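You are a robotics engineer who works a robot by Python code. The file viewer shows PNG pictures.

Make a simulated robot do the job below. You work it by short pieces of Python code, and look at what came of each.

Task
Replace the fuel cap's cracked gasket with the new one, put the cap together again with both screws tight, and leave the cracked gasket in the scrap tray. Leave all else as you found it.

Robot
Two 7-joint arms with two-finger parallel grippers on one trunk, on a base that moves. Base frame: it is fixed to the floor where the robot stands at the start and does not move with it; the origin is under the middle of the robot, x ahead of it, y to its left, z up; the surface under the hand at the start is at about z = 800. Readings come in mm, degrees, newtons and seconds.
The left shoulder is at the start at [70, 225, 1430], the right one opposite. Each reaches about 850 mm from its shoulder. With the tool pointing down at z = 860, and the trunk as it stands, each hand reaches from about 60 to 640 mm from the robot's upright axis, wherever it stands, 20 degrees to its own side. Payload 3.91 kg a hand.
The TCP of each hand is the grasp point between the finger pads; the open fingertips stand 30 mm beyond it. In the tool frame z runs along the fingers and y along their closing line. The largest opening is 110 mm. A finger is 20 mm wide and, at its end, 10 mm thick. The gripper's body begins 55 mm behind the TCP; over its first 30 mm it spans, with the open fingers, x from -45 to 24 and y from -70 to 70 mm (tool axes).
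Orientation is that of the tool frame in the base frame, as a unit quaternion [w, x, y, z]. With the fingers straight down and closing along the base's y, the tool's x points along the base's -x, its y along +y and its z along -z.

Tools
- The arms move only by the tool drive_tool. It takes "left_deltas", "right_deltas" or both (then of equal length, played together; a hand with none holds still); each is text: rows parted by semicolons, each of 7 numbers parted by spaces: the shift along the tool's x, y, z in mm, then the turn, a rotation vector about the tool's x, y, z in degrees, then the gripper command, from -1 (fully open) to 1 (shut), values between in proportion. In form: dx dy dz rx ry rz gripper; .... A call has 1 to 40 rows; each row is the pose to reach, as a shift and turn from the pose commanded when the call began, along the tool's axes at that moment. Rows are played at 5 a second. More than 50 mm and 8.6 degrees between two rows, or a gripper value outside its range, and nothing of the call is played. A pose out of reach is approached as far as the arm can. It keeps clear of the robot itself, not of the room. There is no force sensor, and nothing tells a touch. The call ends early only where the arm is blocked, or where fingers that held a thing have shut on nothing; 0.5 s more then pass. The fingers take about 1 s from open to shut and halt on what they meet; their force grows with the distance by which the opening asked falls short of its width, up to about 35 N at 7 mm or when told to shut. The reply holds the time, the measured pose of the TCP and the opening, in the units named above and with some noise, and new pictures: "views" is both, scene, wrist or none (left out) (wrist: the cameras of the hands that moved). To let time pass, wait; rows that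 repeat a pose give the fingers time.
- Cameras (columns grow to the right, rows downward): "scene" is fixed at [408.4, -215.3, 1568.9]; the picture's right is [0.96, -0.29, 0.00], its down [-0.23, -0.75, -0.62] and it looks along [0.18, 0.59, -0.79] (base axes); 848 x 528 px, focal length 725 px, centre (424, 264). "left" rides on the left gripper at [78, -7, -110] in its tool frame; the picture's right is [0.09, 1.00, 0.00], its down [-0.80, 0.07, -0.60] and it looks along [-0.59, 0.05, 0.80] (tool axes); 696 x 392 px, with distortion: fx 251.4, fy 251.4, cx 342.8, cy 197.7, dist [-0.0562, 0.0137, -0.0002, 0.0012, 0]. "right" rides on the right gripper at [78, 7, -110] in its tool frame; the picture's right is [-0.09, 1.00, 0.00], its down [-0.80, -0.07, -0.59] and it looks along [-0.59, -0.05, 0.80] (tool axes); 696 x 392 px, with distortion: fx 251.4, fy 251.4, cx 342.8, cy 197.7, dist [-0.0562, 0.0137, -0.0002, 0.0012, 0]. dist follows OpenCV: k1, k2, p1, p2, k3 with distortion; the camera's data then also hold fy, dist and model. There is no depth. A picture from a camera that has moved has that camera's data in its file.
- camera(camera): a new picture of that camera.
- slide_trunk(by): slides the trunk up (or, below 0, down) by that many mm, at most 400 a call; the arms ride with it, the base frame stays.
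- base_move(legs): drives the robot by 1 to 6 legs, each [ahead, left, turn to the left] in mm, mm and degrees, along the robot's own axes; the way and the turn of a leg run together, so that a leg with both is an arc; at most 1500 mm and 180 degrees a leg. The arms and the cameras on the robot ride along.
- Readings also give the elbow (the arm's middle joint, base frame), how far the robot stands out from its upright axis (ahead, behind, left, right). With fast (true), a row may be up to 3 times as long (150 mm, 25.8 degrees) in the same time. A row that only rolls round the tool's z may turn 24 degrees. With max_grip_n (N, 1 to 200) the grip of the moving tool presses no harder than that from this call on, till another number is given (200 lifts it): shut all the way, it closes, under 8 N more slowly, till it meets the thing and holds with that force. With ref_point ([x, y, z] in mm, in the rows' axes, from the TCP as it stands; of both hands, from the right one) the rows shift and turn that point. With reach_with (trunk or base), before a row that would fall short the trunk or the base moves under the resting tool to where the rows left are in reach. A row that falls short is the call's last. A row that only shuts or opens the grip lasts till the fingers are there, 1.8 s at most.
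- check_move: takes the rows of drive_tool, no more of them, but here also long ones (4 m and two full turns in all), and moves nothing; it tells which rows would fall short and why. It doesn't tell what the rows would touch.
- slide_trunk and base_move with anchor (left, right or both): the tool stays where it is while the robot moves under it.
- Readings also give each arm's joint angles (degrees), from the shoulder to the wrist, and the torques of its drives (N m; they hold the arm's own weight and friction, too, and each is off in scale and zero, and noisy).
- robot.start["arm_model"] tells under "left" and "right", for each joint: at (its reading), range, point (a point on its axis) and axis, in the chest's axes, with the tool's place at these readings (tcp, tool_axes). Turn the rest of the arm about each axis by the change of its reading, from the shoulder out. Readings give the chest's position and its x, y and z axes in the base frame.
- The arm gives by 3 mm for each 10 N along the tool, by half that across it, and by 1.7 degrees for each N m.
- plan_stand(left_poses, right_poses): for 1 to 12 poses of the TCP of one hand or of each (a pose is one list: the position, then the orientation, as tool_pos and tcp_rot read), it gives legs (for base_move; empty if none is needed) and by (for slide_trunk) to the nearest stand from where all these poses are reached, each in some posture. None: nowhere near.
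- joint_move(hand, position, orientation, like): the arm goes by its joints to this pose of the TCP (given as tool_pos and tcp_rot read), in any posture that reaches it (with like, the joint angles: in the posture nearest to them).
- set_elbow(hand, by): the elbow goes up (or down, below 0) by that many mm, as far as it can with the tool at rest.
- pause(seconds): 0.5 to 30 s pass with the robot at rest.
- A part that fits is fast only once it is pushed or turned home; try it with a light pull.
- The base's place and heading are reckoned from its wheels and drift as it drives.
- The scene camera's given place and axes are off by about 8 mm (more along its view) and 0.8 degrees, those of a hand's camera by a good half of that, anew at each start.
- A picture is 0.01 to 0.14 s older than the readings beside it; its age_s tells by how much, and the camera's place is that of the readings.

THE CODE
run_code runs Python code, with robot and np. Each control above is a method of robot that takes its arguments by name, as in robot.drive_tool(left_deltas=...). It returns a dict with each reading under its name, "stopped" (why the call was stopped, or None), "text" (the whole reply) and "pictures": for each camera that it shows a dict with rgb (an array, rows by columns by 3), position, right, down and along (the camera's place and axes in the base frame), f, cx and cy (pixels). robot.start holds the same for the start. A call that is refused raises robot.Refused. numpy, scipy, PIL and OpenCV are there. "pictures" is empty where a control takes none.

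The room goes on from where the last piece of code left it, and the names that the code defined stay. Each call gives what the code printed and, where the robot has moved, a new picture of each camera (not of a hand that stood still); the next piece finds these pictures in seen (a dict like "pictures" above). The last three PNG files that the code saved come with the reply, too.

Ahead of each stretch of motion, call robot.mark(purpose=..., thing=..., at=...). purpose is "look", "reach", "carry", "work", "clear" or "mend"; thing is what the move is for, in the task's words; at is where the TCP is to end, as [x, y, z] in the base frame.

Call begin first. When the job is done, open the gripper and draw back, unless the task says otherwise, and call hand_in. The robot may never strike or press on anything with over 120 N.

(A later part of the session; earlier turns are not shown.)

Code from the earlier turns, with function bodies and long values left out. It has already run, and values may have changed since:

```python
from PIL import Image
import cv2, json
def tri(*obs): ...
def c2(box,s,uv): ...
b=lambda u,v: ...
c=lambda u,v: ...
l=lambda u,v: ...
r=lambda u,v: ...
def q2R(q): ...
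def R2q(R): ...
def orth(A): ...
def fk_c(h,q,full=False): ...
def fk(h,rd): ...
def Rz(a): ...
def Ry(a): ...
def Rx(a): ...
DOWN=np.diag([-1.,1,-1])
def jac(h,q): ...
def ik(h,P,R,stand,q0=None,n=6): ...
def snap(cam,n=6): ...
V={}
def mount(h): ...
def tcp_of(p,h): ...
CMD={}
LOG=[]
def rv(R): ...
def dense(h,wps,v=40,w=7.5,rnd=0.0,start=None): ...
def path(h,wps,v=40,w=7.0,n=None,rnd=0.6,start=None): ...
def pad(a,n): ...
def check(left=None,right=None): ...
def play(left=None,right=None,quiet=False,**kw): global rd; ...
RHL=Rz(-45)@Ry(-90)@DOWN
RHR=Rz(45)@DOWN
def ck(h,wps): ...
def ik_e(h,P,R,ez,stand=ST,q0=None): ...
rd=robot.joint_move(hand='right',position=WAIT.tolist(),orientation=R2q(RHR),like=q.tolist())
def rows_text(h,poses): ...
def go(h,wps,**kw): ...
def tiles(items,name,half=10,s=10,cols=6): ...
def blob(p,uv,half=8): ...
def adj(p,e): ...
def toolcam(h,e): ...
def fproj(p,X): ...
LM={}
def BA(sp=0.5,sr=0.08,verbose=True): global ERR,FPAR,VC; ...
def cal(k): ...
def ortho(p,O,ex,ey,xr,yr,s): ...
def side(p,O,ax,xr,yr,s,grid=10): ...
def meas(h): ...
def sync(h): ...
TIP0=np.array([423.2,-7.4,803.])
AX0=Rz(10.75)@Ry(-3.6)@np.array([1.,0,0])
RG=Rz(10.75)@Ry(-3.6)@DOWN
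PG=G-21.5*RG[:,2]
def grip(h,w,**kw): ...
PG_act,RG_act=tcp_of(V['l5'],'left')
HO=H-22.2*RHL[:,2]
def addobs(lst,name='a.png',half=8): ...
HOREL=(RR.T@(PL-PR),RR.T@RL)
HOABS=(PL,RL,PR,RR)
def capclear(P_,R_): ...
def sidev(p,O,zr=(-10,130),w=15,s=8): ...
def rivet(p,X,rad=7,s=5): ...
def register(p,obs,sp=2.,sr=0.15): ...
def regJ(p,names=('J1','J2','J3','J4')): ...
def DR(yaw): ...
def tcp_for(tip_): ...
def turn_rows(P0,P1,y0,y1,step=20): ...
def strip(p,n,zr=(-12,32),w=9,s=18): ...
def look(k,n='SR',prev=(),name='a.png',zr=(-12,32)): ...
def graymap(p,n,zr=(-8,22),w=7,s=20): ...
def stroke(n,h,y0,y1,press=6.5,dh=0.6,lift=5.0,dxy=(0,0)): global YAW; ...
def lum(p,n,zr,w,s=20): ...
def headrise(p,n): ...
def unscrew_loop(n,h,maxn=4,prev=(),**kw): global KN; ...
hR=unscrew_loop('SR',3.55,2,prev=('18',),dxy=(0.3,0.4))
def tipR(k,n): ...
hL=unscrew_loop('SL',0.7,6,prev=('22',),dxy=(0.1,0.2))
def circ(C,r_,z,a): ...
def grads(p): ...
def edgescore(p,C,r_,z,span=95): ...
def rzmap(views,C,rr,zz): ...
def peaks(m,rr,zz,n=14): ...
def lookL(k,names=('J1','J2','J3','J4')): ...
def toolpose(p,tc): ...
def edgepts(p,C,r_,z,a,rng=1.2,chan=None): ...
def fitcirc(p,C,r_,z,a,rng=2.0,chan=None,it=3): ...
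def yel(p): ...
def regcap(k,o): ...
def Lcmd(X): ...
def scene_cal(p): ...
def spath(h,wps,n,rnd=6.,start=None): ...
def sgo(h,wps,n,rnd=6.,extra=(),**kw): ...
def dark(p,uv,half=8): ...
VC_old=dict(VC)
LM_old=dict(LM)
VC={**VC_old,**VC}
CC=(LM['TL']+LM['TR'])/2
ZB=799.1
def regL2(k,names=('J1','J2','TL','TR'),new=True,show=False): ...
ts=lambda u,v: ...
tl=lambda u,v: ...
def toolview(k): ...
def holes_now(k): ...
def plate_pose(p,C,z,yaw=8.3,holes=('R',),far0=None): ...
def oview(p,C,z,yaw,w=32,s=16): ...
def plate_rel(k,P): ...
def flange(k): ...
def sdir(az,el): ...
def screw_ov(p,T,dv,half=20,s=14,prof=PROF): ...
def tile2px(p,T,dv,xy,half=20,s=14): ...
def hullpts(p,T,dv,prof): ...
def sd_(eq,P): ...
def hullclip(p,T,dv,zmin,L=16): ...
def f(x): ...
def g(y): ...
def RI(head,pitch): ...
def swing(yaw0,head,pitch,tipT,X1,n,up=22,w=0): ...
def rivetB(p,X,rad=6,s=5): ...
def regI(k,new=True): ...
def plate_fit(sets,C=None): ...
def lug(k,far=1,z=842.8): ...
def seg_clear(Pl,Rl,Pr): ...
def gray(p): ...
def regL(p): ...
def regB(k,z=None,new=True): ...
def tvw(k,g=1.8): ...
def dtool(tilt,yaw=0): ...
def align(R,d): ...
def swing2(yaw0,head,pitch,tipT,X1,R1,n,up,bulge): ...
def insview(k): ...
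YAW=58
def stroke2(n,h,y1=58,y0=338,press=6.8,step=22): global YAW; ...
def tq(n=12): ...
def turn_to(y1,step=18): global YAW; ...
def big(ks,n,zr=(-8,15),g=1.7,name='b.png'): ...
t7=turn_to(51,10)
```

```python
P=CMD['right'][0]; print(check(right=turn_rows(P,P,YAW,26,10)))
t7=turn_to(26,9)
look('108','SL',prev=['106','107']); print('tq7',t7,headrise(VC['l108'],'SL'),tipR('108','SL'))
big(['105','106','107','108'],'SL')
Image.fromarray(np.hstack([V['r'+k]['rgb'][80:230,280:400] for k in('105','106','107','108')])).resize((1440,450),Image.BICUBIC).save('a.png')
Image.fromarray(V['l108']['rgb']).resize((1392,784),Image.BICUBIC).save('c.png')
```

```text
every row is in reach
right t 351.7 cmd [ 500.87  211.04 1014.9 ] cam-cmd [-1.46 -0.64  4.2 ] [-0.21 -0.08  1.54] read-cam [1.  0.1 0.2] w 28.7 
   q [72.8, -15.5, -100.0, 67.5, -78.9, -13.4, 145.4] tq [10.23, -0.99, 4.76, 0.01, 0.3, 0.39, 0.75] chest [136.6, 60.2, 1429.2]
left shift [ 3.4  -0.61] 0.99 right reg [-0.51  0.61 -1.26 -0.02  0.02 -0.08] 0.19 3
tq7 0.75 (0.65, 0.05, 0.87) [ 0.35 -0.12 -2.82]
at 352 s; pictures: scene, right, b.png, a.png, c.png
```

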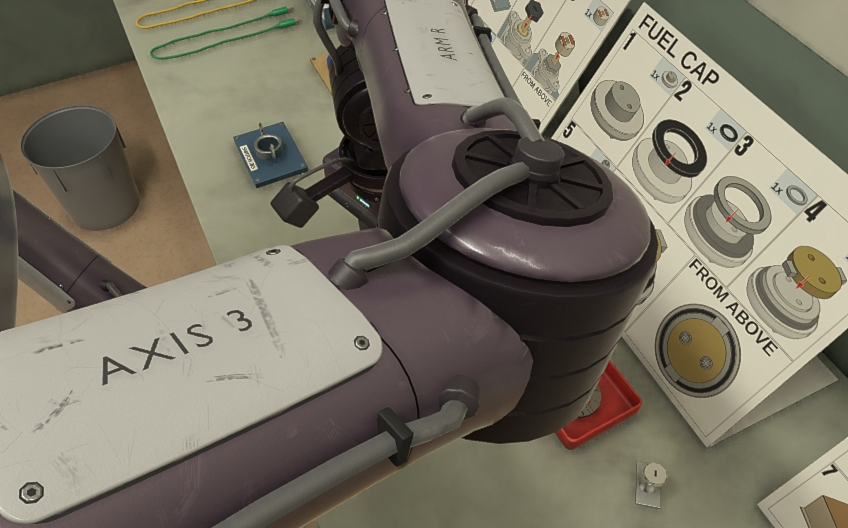

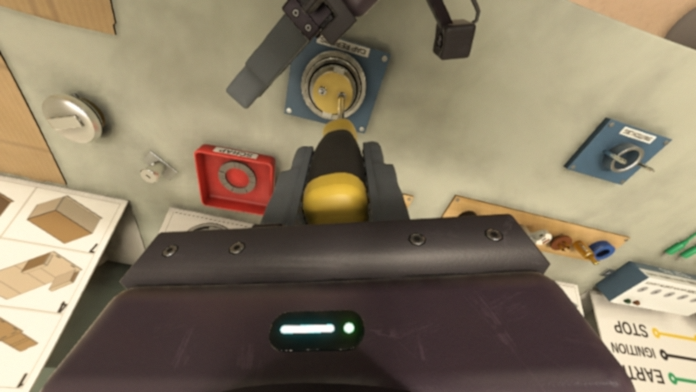

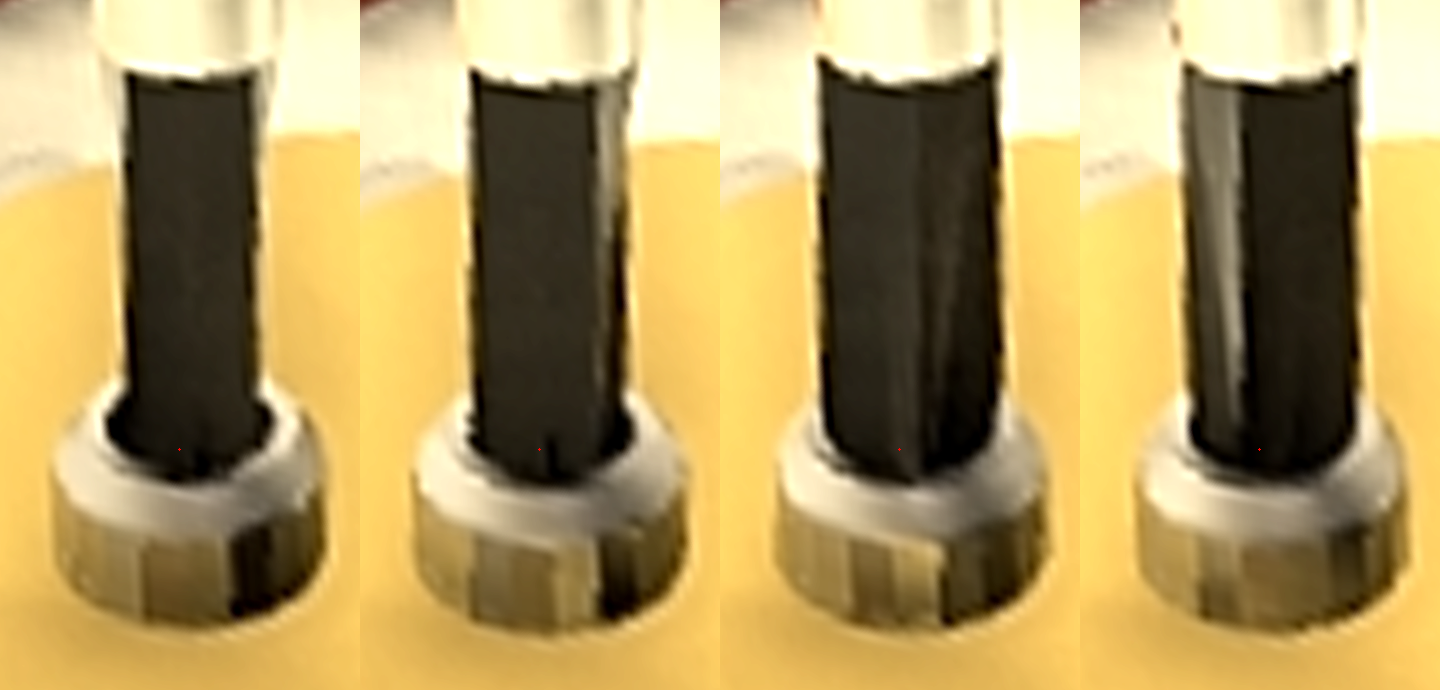

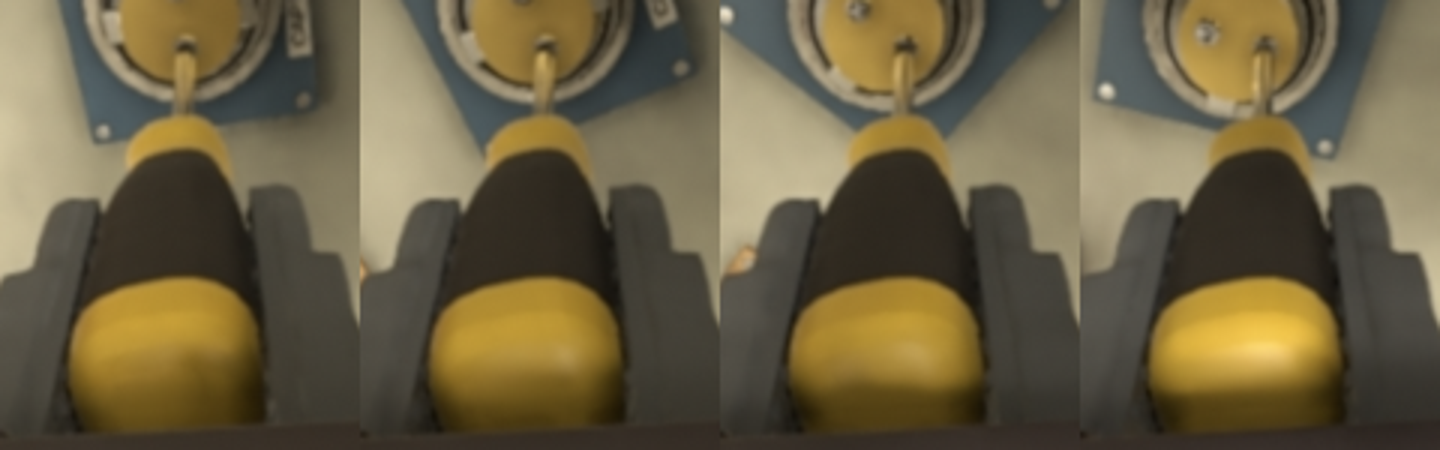

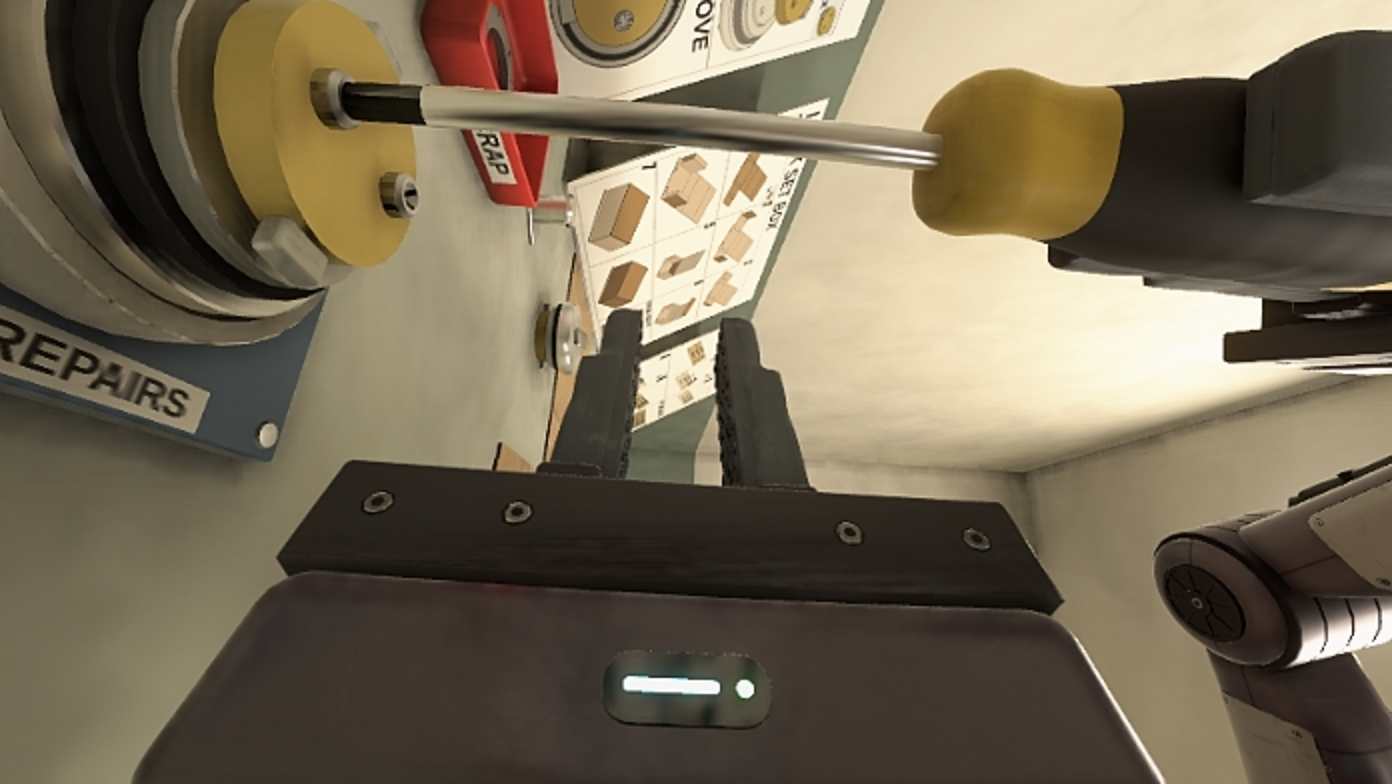

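```python
print(hR,hL)
for x in LOG:
    if x['h']=='right' and 25<x['rd']['time']<142:
        R_=x['cmd'][1]@DOWN.T; print(round(x['rd']['time']),x['cmd'][0],round(np.degrees(np.arctan2(R_[1,0],R_[0,0]))%360))
print([k for k in VC_old if k[0]=='l']); print(LM_old['SR'],LM_old['SL'])
def lum2(p,X,zr,w,s=25):
    ey=np.cross([0,0,1.],X-p['position']);ey/=np.linalg.norm(ey)
    a=ortho(p,X,ey,[0,0,1],(-w,w),zr,s).astype(np.float32); return a[...,2]
def rise2(p,pt,X,h0,mask_bit):
    T=lum2(pt,X,(h0-3.2,h0+1.2),4.4); I=lum2(p,X,(-8,10),7)
    M=np.ones_like(T)
    if mask_bit: M[38:,110-82:110+82]=0
    m=cv2.matchTemplate(I,T,cv2.TM_CCOEFF_NORMED,mask=M); m=np.nan_to_num(m,posinf=0,neginf=0); j,i=np.unravel_index(m.argmax(),m.shape)
    return round(j/25-8+3.2,2),round(float(m.max()),2)
ex_=np.array([-0.5,-0.86,0])*0.55
for k in range(95,109):
    p=VC['l%d'%k]; a=rise2(p,VC['l101'],LM['SL']+ex_,1.4,True); b=rise2(p,VC['l101'],LM['SR']+ex_,1.2,False); print(k,a,b,round(a[0]-b[0],2))
```

```text
4.25 4.05
29 [ 502.27  187.86 1029.7 ] 35
30 [ 503.48  189.4  1020.76] 18
33 [ 503.48  189.4  1015.76] 138
36 [ 503.48  189.4  1015.76] 342
40 [ 503.48  189.4  1026.76] 18
44 [ 503.48  189.4  1028.36] 335
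51 [ 503.48  189.4  1029.01] 335
58 [ 503.48  189.4  1029.71] 335
65 [ 503.78  189.8  1030.21] 335
72 [ 503.78  189.8  1031.01] 335
78 [ 503.78  189.8  1031.41] 335
85 [ 503.78  189.8  1032.01] 335
89 [ 500.53  211.41 1027.33] 0
94 [ 500.73  211.71 1028.43] 335
100 [ 500.63  211.61 1029.13] 335
107 [ 500.63  211.61 1029.73] 335
114 [ 500.63  211.61 1030.33] 335
121 [ 500.63  211.61 1030.93] 335
127 [ 500.63  211.61 1031.53] 335
134 [ 500.63  211.61 1032.13] 335
140 [ 530. -150. 1080.] 305
['l0', 'l1', 'l2', 'l3', 'l4', 'l5', 'l9', 'l10', 'l11', 'l12', 'l13', 'l14', 'l15', 'l16', 'l17', 'l18', 'l19', 'l20', 'l21', 'l22', 'l23', 'l24', 'l25', 'l26', 'l27', 'l28', 'l30', 'l31', 'l33', 'l34', 'l35a', 'l35', 'l36']
[502.67 187.98 846.96] [499.43 209.59 846.93]
95 (np.float64(4.08), 0.91) (np.float64(0.8), 0.93) 3.28
96 (np.float64(4.24), 0.94) (np.float64(0.76), 0.93) 3.48
97 (np.float64(3.68), 0.94) (np.float64(0.84), 0.93) 2.84
98 (np.float64(3.08), 0.93) (np.float64(0.92), 0.97) 2.16
99 (np.float64(2.44), 0.94) (np.float64(0.72), 0.94) 1.72
100 (np.float64(1.92), 0.96) (np.float64(0.88), 0.93) 1.04
101 (np.float64(1.4), 1.0) (np.float64(1.2), 1.0) 0.2
102 (np.float64(0.68), 0.97) (np.float64(0.96), 0.94) -0.28
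103 (np.float64(0.32), 0.94) (np.float64(1.12), 0.95) -0.8
104 (np.float64(0.48), 0.95) (np.float64(1.12), 0.95) -0.64
105 (np.float64(0.6), 0.93) (np.float64(1.32), 0.94) -0.72
106 (np.float64(0.4), 0.95) (np.float64(1.04), 0.96) -0.64
107 (np.float64(0.52), 0.95) (np.float64(1.24), 0.95) -0.72
108 (np.float64(0.44), 0.95) (np.float64(1.16), 0.95) -0.72
at 352 s; pictures: none, as the robot has not moved
```

```python
for k in [9,10,11,12,13,14,15,16,17,18,19,20,21,22,23,24,25,26,27,28]:
    p=VC_old['l%d'%k]; a=rise2(p,VC_old['l14'],LM_old['SR'],1.15,True); b=rise2(p,VC_old['l23'],LM_old['SL'],1.3,True); print(k,a,b,round(a[0]-b[0],2))
Image.fromarray(np.hstack([np.rot90(side(VC_old['l%d'%k],LM_old[n],[0,0,1],(-8,8),(-6,6),20,grid=2))[:,::-1] for k,n in((9,'SR'),(11,'SR'),(13,'SR'),(21,'SL'),(22,'SL'),(23,'SL'))])).save('a.png')
```

```text
9 (np.float64(-0.04), 0.91) (np.float64(-0.2), 0.95) 0.16
10 (np.float64(-0.32), 0.8) (np.float64(-0.2), 0.95) -0.12
11 (np.float64(-0.24), 0.81) (np.float64(-0.2), 0.89) -0.04
12 (np.float64(-0.08), 0.82) (np.float64(-0.44), 0.93) 0.36
13 (np.float64(0.52), 0.92) (np.float64(-0.28), 0.93) 0.8
14 (np.float64(1.16), 1.0) (np.float64(-0.28), 0.94) 1.44
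15 (np.float64(1.8), 0.95) (np.float64(-0.16), 0.95) 1.96
16 (np.float64(2.24), 0.88) (np.float64(-0.24), 0.94) 2.48
17 (np.float64(3.12), 0.83) (np.float64(-0.08), 0.94) 3.2
18 (np.float64(3.44), 0.74) (np.float64(-0.28), 0.91) 3.72
19 (np.float64(4.24), 0.73) (np.float64(-0.12), 0.93) 4.36
20 (np.float64(4.16), 0.68) (np.float64(-0.04), 0.95) 4.2
21 (np.float64(4.2), 0.69) (np.float64(-0.04), 0.94) 4.24
22 (np.float64(3.96), 0.7) (np.float64(0.6), 0.94) 3.36
23 (np.float64(4.04), 0.77) (np.float64(1.28), 1.0) 2.76
24 (np.float64(4.12), 0.72) (np.float64(1.88), 0.94) 2.24
25 (np.float64(4.08), 0.73) (np.float64(2.48), 0.96) 1.6
26 (np.float64(4.08), 0.64) (np.float64(3.16), 0.9) 0.92
27 (np.float64(4.08), 0.63) (np.float64(3.76), 0.93) 0.32
28 (np.float64(4.24), 0.77) (np.float64(3.96), 0.95) 0.28
at 352 s; pictures: a.png
```

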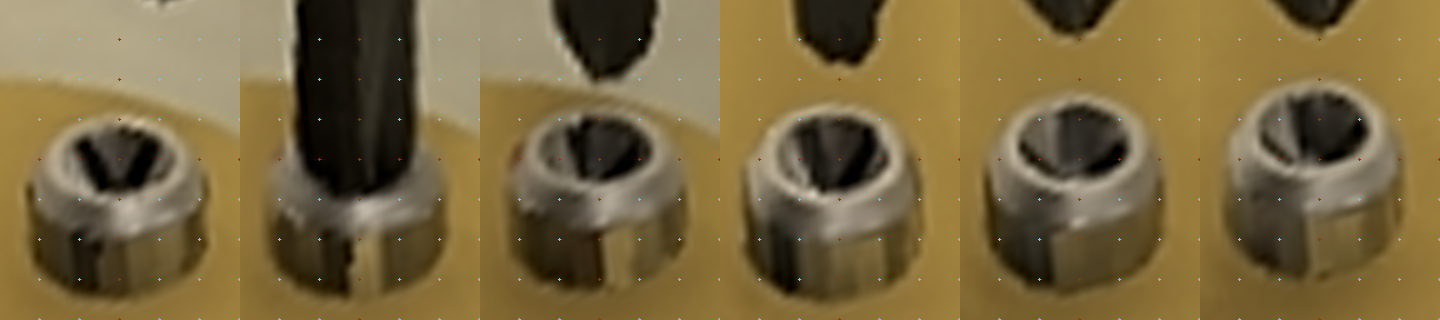

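```python
P0=CMD['right'][0].copy()
PuL=tcp_for(LM['SL']+[0,0,5.5]); OFF=np.array([1.2,1.8,3.7]); PuR=tcp_for(LM['SR']+[0,0,5.5])
rows=[(P0,DR(27.6),0),(tcp_for(LM['SL']+[0,0,-2]),DR(27.8),0),(PuL,DR(27.8),0)]
tr=turn_rows(PuL,PuL,27.8,338,23.5); n=len(tr)
for i,r in enumerate(tr):
    t=min((i+1)/(n-4),1); u=3*t*t-2*t**3
    rows.append((PuL+(PuR-PuL)*u+[0,0,1.5*np.sin(np.pi*u)],r[1],0))
c_=check(right=rows); print(c_)
if c_.startswith('every'):
    robot.mark(purpose='reach',thing='first screw, with the screwdriver',at=[float(x) for x in PuR])
    play(right=rows,fast=True); YAW=338
    look('109','SR',prev=['95']); print(tipR('109','SR'))
    big(['103','108','109'],'SL')
```

```text
every row is in reach
right t 355.8 cmd [ 503.95  189.19 1028.3 ] cam-cmd [-0.23  0.1   1.26] [-0.26  0.25 -0.16] read-cam [-0.91  0.91  0.34] w 28.7 
   q [93.8, -17.6, -121.4, 79.9, -58.5, 9.2, -148.8] tq [14.34, 2.1, 6.47, -1.26, 0.16, 0.01, 0.05] chest [138.5, 60.6, 1428.9]
left shift [ 1.03 -1.08] 0.986 right reg [-0.69 -0.25 -0.64  0.02 -0.02 -0.01] 0.05 2
[-0.58  0.2   6.6 ]
at 356 s; pictures: scene, right, a.png, b.png
```

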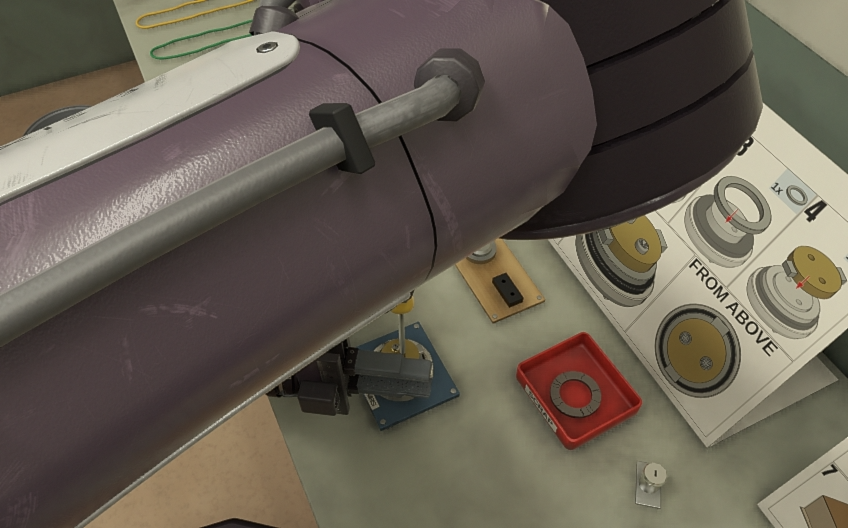

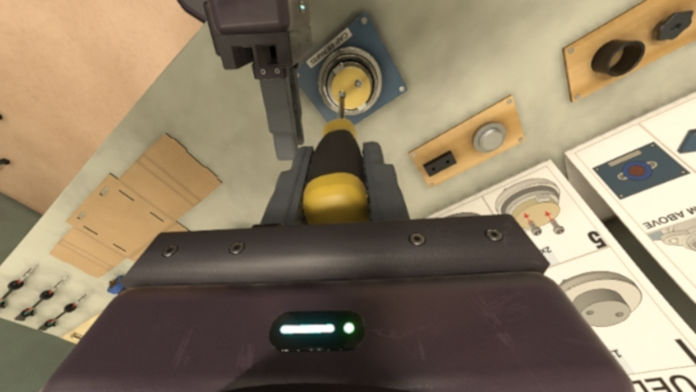

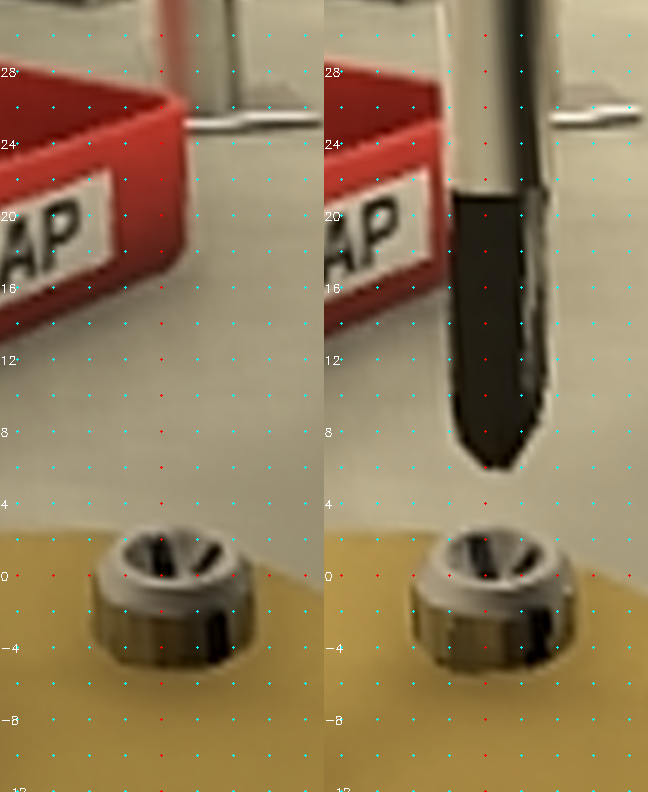

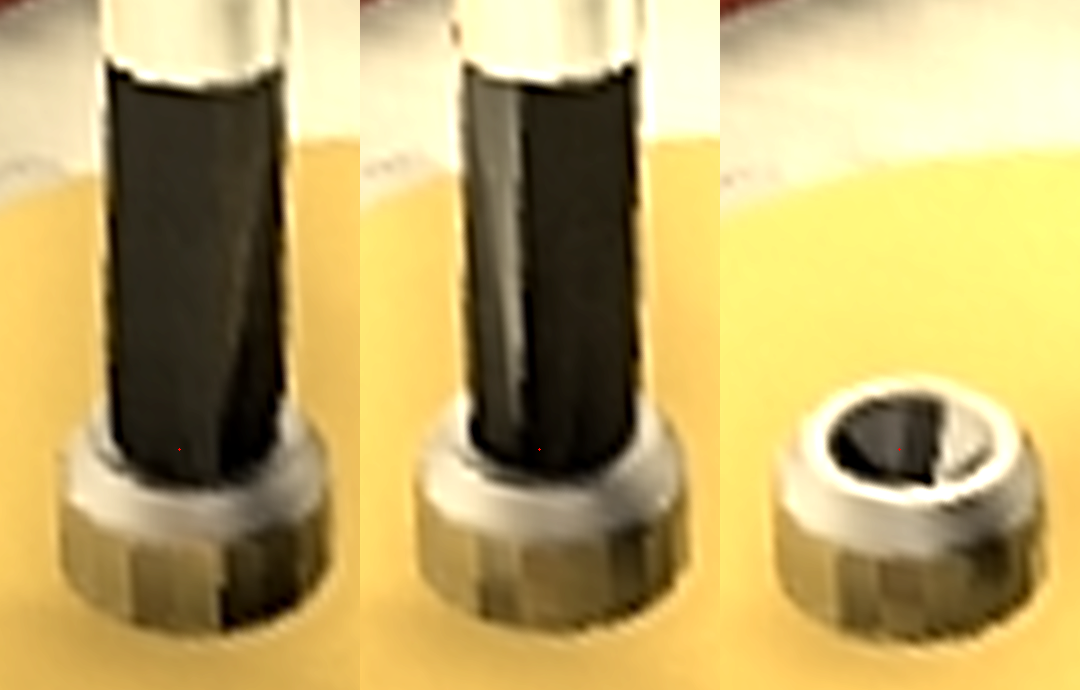

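```python
OFF=np.array([1.2,1.8,3.5])
robot.mark(purpose='work',thing='first screw',at=[float(x) for x in tcp_for(LM['SR']-[0,0,7.8])])
stroke('SR',1.1,338,58,press=7.2,lift=0)
t7=rd['right_joint torques'][6]
look('110','SR',prev=['109']); print(tipR('110','SR'),t7)
if abs(t7)<0.13 and not rd['stopped']:
    stroke2('SR',0.5,y1=120,press=8.0); t7=rd['right_joint torques'][6]
    look('111','SR',prev=['109','110']); print(tipR('111','SR'),t7)
    big(['109','110','111'],'SR')
```

```text
right t 359.6 cmd [ 503.95  189.19 1016.5 ] cam-cmd [-2.13 -0.44  2.94] [ 0.1  -0.04  0.09] read-cam [-0.02 -0.75  0.66] w 28.7 
   q [75.3, -11.1, -102.3, 73.8, -76.8, -11.3, 117.0] tq [12.26, -0.88, 5.53, 0.61, 0.19, 0.04, -0.01] chest [138.3, 59.7, 1429.9]
left shift [ 3.48 -0.74] 0.974 right reg [-1.09 -0.31 -0.86  0.02 -0.02 -0.05] 0.07 2
[ 0.21  0.3  -3.41] -0.01
right t 365.7 cmd [ 503.95  189.19 1014.7 ] cam-cmd [-0.67 -0.72  4.83] [-0.11 -0.05  0.7 ] read-cam [-1.87 -0.27  0.27] w 28.7 
   q [76.5, -11.6, -104.0, 73.9, -75.6, -9.7, 55.2] tq [10.86, 0.21, 4.43, -0.09, 0.23, -0.09, 0.31] chest [135.5, 59.9, 1430.2]
left shift [ 2.77 -0.61] 0.978 right reg [ 1.45  3.08 -5.93 -0.06  0.09  0.03] 1.46 3
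[-0.62 -0.32  2.86] 0.31
at 366 s; pictures: scene, right, a.png, b.png
```

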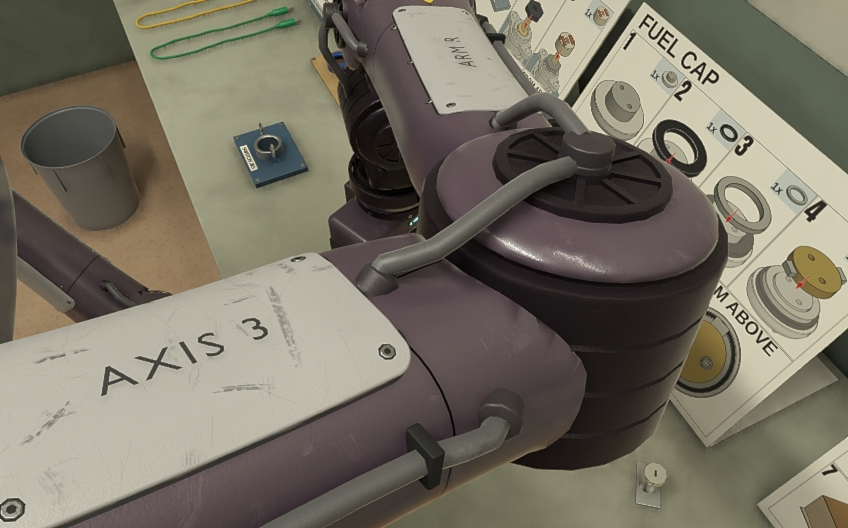

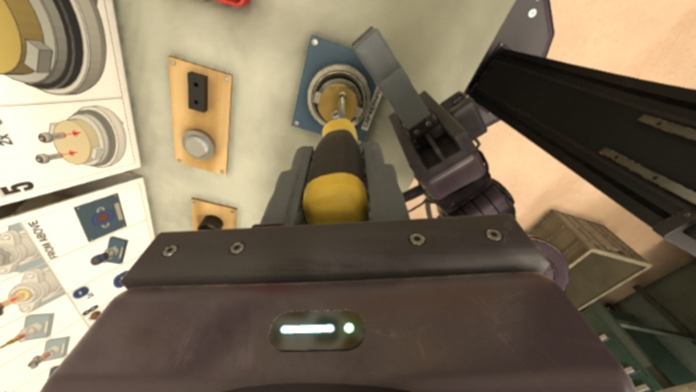

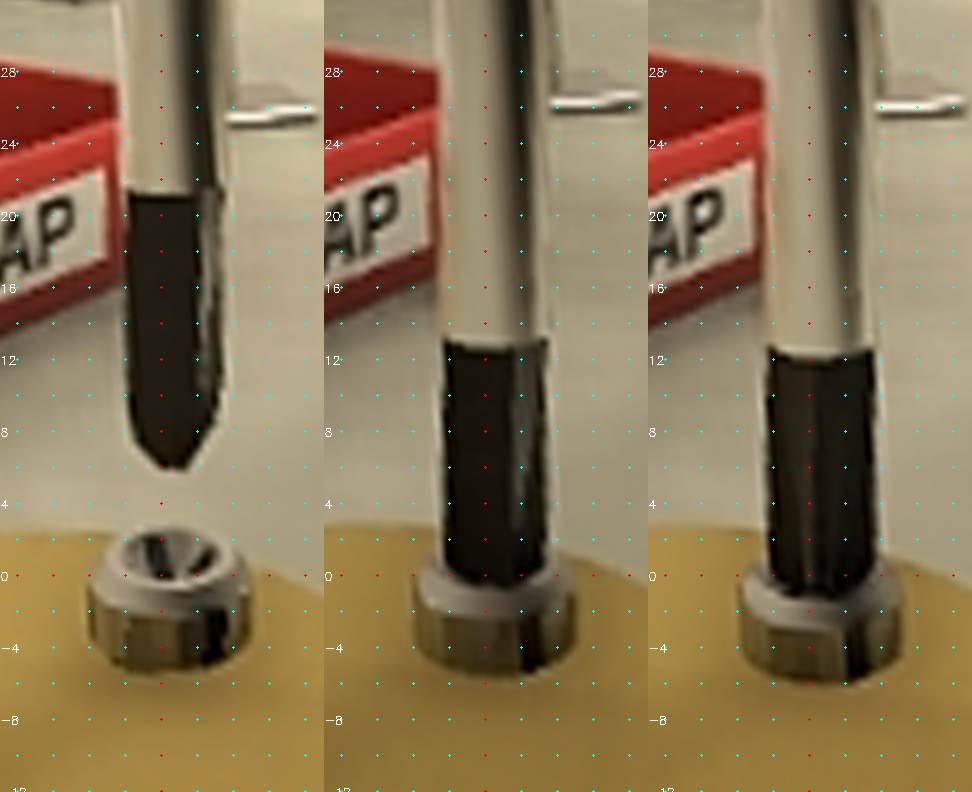

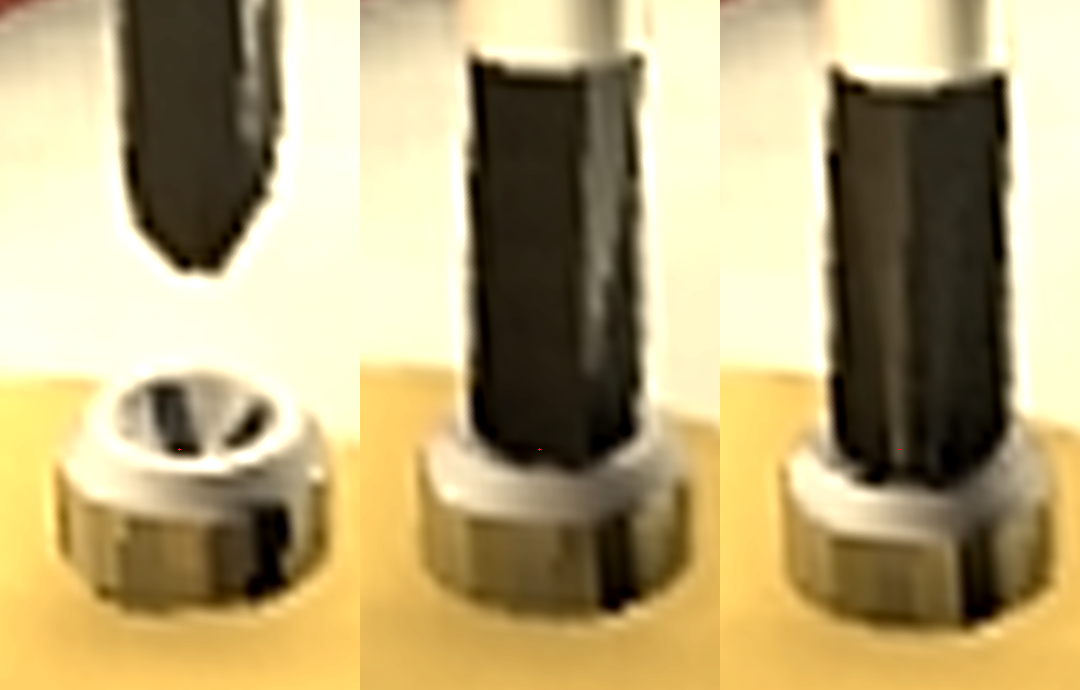

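```python
t7=turn_to(70,13)
look('112','SR',prev=['110','111']); print('tq7',t7,tipR('112','SR'))
big(['110','111','112'],'SR')
Image.fromarray(V['l112']['rgb']).resize((1392,784),Image.BICUBIC).save('c.png')
np.set_printoptions(precision=3,suppress=True)
print('HOABS',HOABS); print('HOREL',HOREL); print('PG',PG_act,RG_act,PG,RG); print(RHL,RHR,HO,TIP0,AX0)
for x in LOG:
    if x['rd']['time']<31: print(x['h'],x['rd']['time'],x['cmd'][0],rv(x['cmd'][1]@DOWN.T),x['cmd'][2],x['rd'][x['h']+'_width'],x['rd'][x['h']+'_joint angles'],x['rd']['chest position'])
```

```text
right t 367.0 cmd [ 503.95  189.19 1014.7 ] cam-cmd [-2.15  0.53  4.21] [-0.16 -0.01  1.13] read-cam [ 0.7  -0.32  0.19] w 28.7 
   q [75.1, -11.5, -102.5, 73.2, -76.9, -11.4, 103.8] tq [11.37, -0.26, 5.04, 0.16, 0.37, 0.06, 0.63] chest [136.1, 58.7, 1430.3]
left shift [ 2.38 -0.76] 0.979 right reg [-1.03  0.01 -2.18  0.03 -0.01 -0.05] 0.16 2
tq7 0.63 [ 0.08  0.28 -2.68]
HOABS (array([529.154,  78.04 , 985.105]), array([[ 0.002,  0.704,  0.71 ],
       [-0.002,  0.71 , -0.704],
       [-1.   , -0.   ,  0.003]]), array([ 545.115,   64.59 , 1031.052]), array([[-0.71 , -0.704, -0.003],
       [-0.704,  0.71 ,  0.003],
       [ 0.   ,  0.004, -1.   ]]))
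HOREL (array([ 1.85 , 20.598, 46.034]), array([[-0.   , -1.   , -0.008],
       [-0.007,  0.008, -1.   ],
       [ 1.   , -0.   , -0.007]]))
PG [545.513  14.749 833.294] [[-0.98  -0.188  0.061]
 [-0.187  0.982  0.014]
 [-0.063  0.002 -0.998]] [544.438  15.618 832.306] [[-0.981 -0.187  0.062]
 [-0.186  0.982  0.012]
 [-0.063  0.    -0.998]]
[[-0.     0.707  0.707]
 [ 0.     0.707 -0.707]
 [-1.     0.    -0.   ]] [[-0.707 -0.707  0.   ]
 [-0.707  0.707  0.   ]
 [ 0.     0.    -1.   ]] [529.302  75.698 985.   ] [423.2  -7.4 803. ] [0.981 0.186 0.063]
left 9.6 [555. 265. 920.] [0. 0. 5.] 80.0 79.2 [-4.6, 1.3, -10.0, 95.3, 32.3, -90.5, -17.2] [139.1, 56.8, 1429.7]
left 11.1 [540. 130. 905.] [0. 0. 8.] 70.0 70.2 [-0.7, -1.0, -31.3, 88.2, 39.7, -87.7, -0.6] [139.2, 57.1, 1430.5]
left 13.9 [544.438  15.618 867.306] [ 0.338 -3.589 10.746] 56.0 57.2 [6.9, -7.9, -40.1, 70.0, 18.0, -77.5, 33.8] [138.8, 55.1, 1429.9]
left 16.3 [544.438  15.618 832.606] [ 0.338 -3.589 10.746] 0 28.2 [9.0, -7.9, -40.1, 62.4, 9.7, -71.8, 42.3] [138.8, 55.4, 1429.5]
left 21.3 [529.302  75.698 985.   ] [-35.176 -84.923 -35.176] 0.0 28.2 [2.1, 37.5, -68.3, 90.9, 29.3, 23.6, 29.3] [139.7, 58.2, 1429.2]
right 21.3 [ 545.   60. 1110.] [-0.  0. 45.] 60.0 59.9 [98.9, 11.1, -110.3, 100.5, -70.4, 5.3, 133.8] [139.7, 58.2, 1429.2]
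right 22.7 [ 543.32    62.339 1030.021] [-0.039  0.208 44.785] 50.0 50.1 [91.1, 7.6, -116.8, 93.8, -63.6, -0.7, 130.8] [139.9, 58.4, 1429.0]
right 23.8 [ 545.961   64.033 1030.432] [-0.126  0.168 44.848] 0 28.8 [91.0, 7.7, -116.7, 93.7, -63.4, -0.6, 130.6] [139.8, 58.3, 1429.0]
left 29.2 [552.274 229.118 907.569] [-84.923 -35.176  35.176] 30.0 29.2 [-5.5, 36.8, -44.0, 69.6, 9.7, 48.9, 118.7] [138.4, 60.9, 1427.3]
right 29.2 [ 502.273  187.863 1029.699] [ 0.  0. 35.] 0.0 28.8 [86.2, -13.1, -111.9, 79.4, -68.7, -0.1, 147.7] [138.4, 60.9, 1427.3]
right 30.3 [ 503.476  189.404 1020.756] [ 0.  0. 18.] 0.0 28.8 [82.3, -13.1, -109.7, 76.3, -71.0, -3.1, 162.3] [138.5, 60.8, 1427.4]
at 367 s; pictures: scene, right, a.png, b.png, c.png
```

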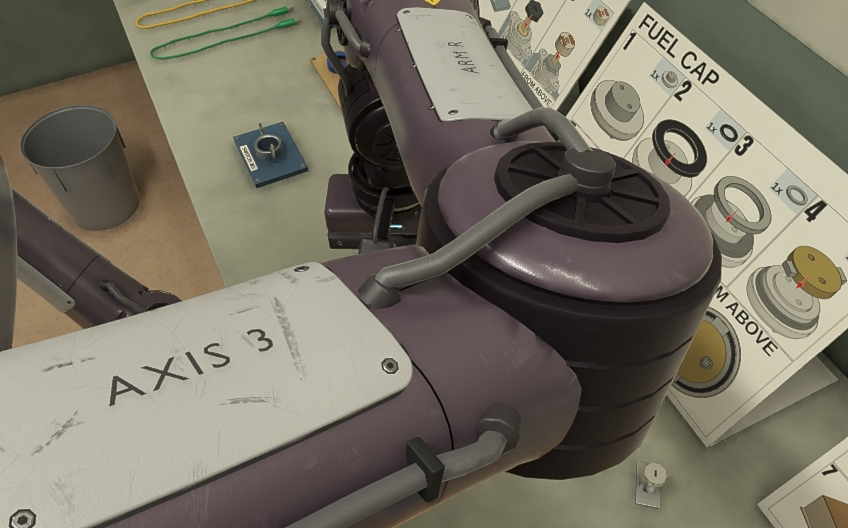

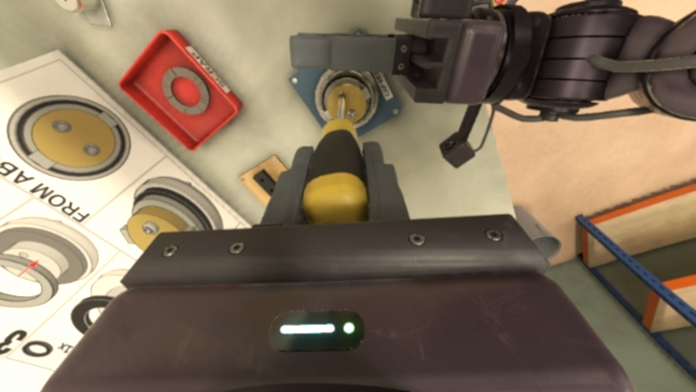

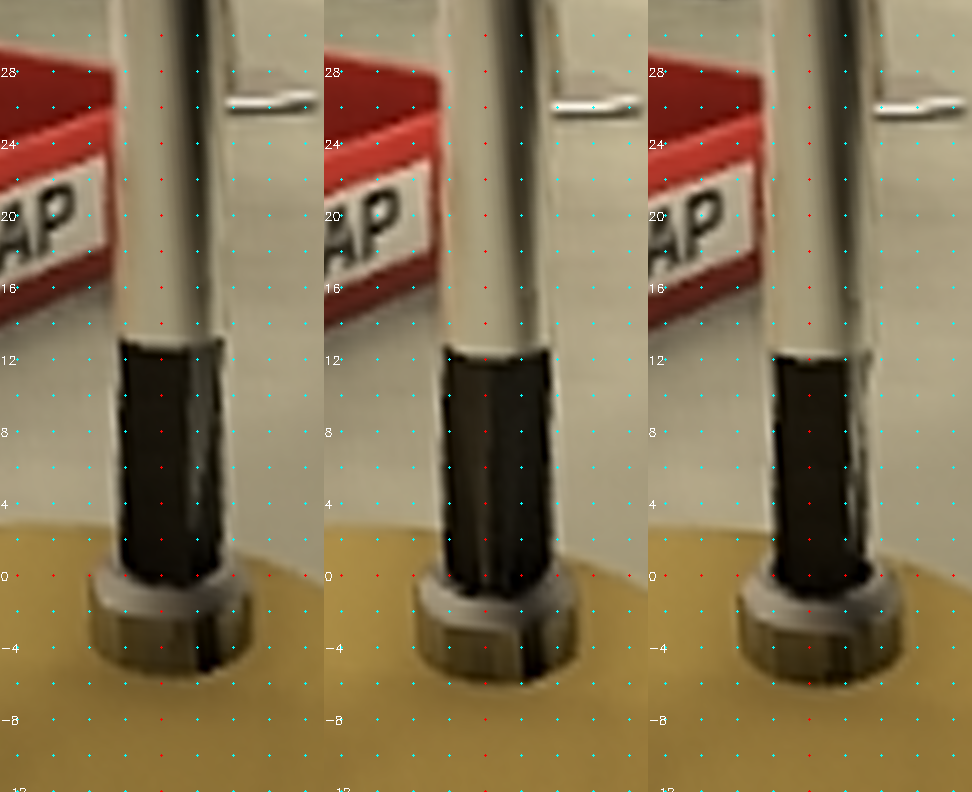

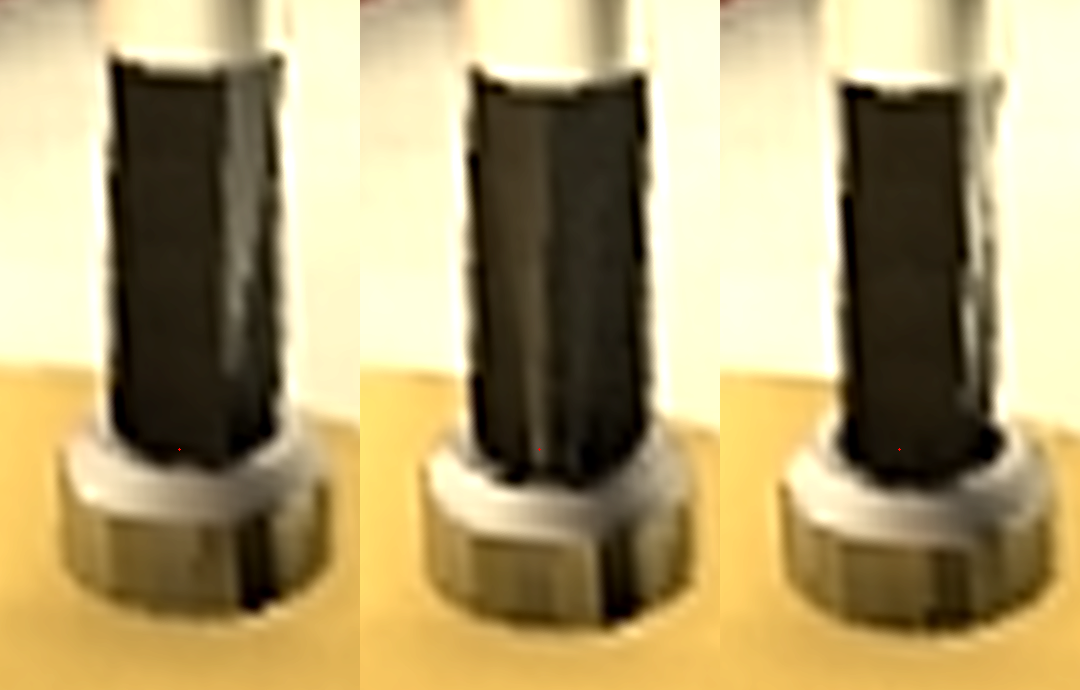

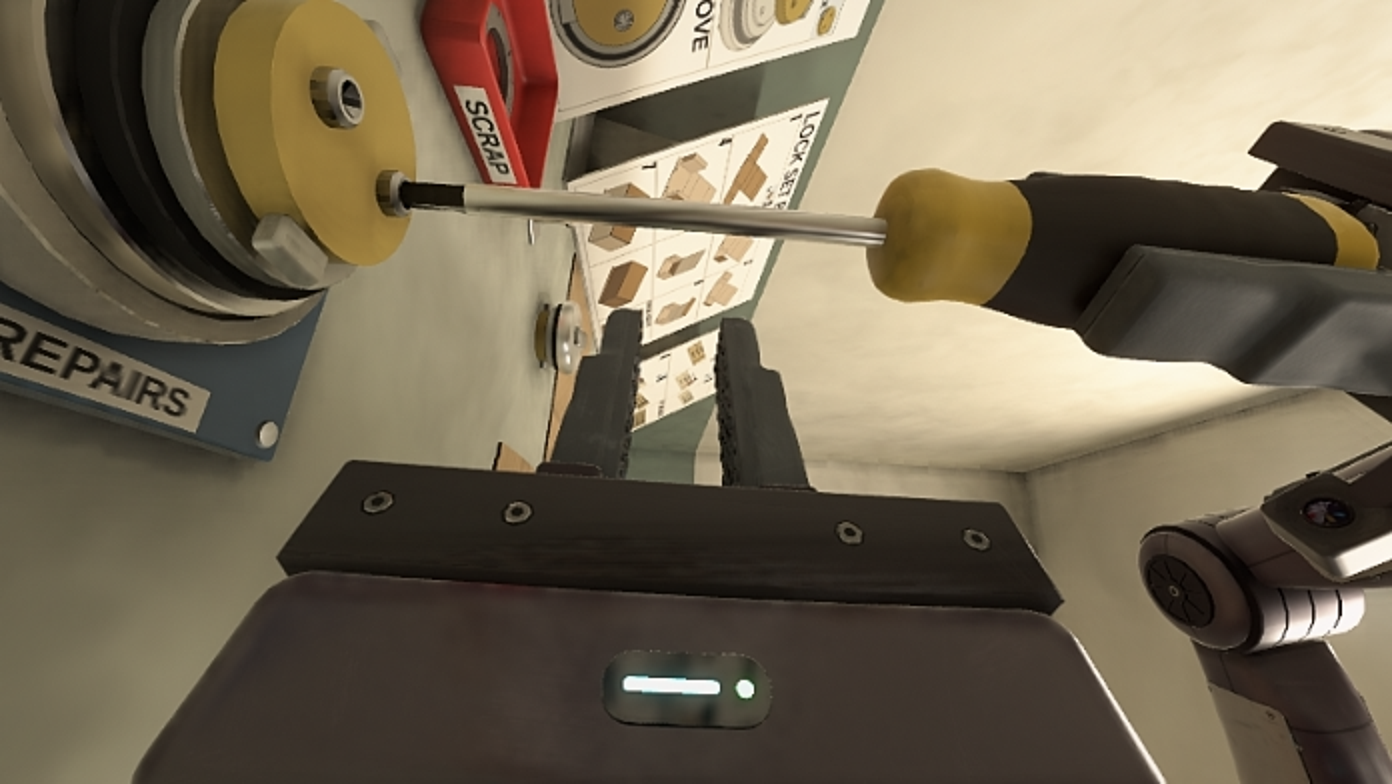

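```python
t7=turn_to(56,10)
look('113','SR',prev=['111','112']); print('tq7',t7)
big(['111','112','113'],'SR')
from scipy.spatial import cKDTree
def boxp(x,y,z,d=5):
    g=np.array(np.meshgrid(*[np.linspace(a,b,int(np.ceil((b-a)/d))+1) for a,b in(x,y,z)])).reshape(3,-1).T
    m=np.zeros(len(g),bool)
    for i,(a,b) in enumerate((x,y,z)): m|=np.isclose(g[:,i],a)|np.isclose(g[:,i],b)
    return g[m]
FIX=np.vstack([boxp((-45,24),(-70,70),(-110,-55)),boxp((-42,42),(-42,42),(-300,-110),8),boxp((24,115),(-25,25),(-150,-95))])
def handp(w): return np.vstack([FIX,boxp((-10,10),(w/2,w/2+10),(2,31),3),boxp((-10,10),(-w/2-10,-w/2),(2,31),3),boxp((-10,10),(w/2,w/2+17),(-55,2),4),boxp((-10,10),(-w/2-17,-w/2),(-55,2),4)])
SDP=np.vstack([boxp((-15,15),(-15,15),(-30,74),3),boxp((-3,3),(-3,3),(74,172),3)])
def hh(l,r,sd=True,wl=None):
    A_=l[0]+handp(wl or l[2])@l[1].T; B_=r[0]+(np.vstack([handp(30),SDP]) if sd else handp(r[2]))@r[1].T
    return cKDTree(A_).query(B_)[0].min()
PRh=np.array([545.961,64.033,1030.432]); RRh=DR(44.85)
PLh=np.array([529.302,75.698+1.0,985.]); PLpre=PLh-40*RHL[:,2]
P0=CMD['right'][0].copy()
r0=[(P0,DR(57.5),0),(tcp_for(LM['SR']+[0,0,-2]),DR(57.7),0),(tcp_for(LM['SR']+[0,0,6]),DR(57.7),0)]
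n=12; pts,s_=dense('right',[(r0[-1][0]+[0,0,14],DR(57),0),(np.array([566,148,1050.]),DR(52),0),(PRh,RRh,0)],1.0,0.3,start=r0[-1])
r1=spath('right',[(r0[-1][0]+[0,0,14],DR(57),0),(np.array([566,148,1050.]),DR(52),0),(PRh,RRh,0)],n,16,start=r0[-1])[1:]
rrows=r0+r1
l1=spath('left',[(PLpre,RHL,52)],18,6)
lrows=[tuple(CMD['left'])]*4+l1
N=max(len(lrows),len(rrows)); lrows=pad(lrows,N); rrows=pad(rrows,N)
print([round(hh(a,b)) for a,b in zip(lrows,rrows)])
print([round(capclear(a[0],a[1])) for a in lrows],[round((a[0]+handp(a[2])@a[1].T)[:,2].min()-ZB) for a in lrows])
def capd(a):
    X=a[0]+handp(max(a[2],28))@a[1].T; return np.hypot(np.maximum(np.linalg.norm(X[:,:2]-CC[:2],axis=1)-34,0),np.maximum(X[:,2]-848,0)).min()
print([round(capd(a)) for a in lrows])
print(np.array([r[0] for r in rrows[:14]]))
print(check(left=lrows,right=rrows),max(np.linalg.norm(rv(a[1].T@b[1])) for a,b in zip(lrows,lrows[1:])))
print([k for k in V if k[0]=='l'][:12])
```

```text
right t 367.9 cmd [ 503.946  189.19  1014.7  ] cam-cmd [-1.886 -1.05   4.896] [-0.056  0.052  1.708] read-cam [ 0.74   1.36  -0.496] w 28.7 
   q [76.0, -11.8, -103.3, 73.4, -76.3, -10.2, 117.8] tq [11.61, -0.12, 5.28, 0.04, 0.39, -0.03, 0.81] chest [136.1, 59.8, 1430.6]
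left shift [ 3.8  -0.54] 0.971 right reg [-0.598  0.028 -0.413  0.005  0.017 -0.096] 0.19 2
tq7 0.81
[27, 28, 31, 38, 37, 35, 34, 36, 32, 22, 24, 28, 30, 28, 24, 22, 21, 18, 17, 15, 15, 15]
[24, 24, 24, 24, 25, 26, 30, 34, 40, 48, 48, 42, 38, 36, 37, 35, 31, 30, 31, 33, 34, 35] [40, 40, 40, 40, 41, 42, 45, 48, 53, 59, 63, 59, 56, 55, 55, 56, 59, 62, 65, 68, 70, 71]
[22, 22, 22, 22, 23, 24, 27, 31, 37, 45, 42, 36, 31, 28, 27, 26, 25, 25, 25, 26, 27, 27]
[[ 503.946  189.19  1014.7  ]
 [ 503.946  189.19  1020.6  ]
 [ 503.946  189.19  1028.6  ]
 [ 506.459  187.522 1039.007]
 [ 515.433  181.566 1043.828]
 [ 530.462  171.589 1045.762]
 [ 547.652  160.179 1047.812]
 [ 561.523  146.454 1048.668]
 [ 561.065  127.321 1045.181]
 [ 556.371  107.653 1040.597]
 [ 552.235   90.322 1036.558]
 [ 548.935   76.496 1033.336]
 [ 546.751   67.343 1031.203]
 [ 545.961   64.033 1030.432]]
every row is in reach 7.6125383194474745
['l0', 'l1', 'l2', 'l3', 'l4', 'l5', 'l6', 'l7', 'l8', 'l9', 'l10', 'l11']
at 368 s; pictures: scene, right, a.png, b.png
```

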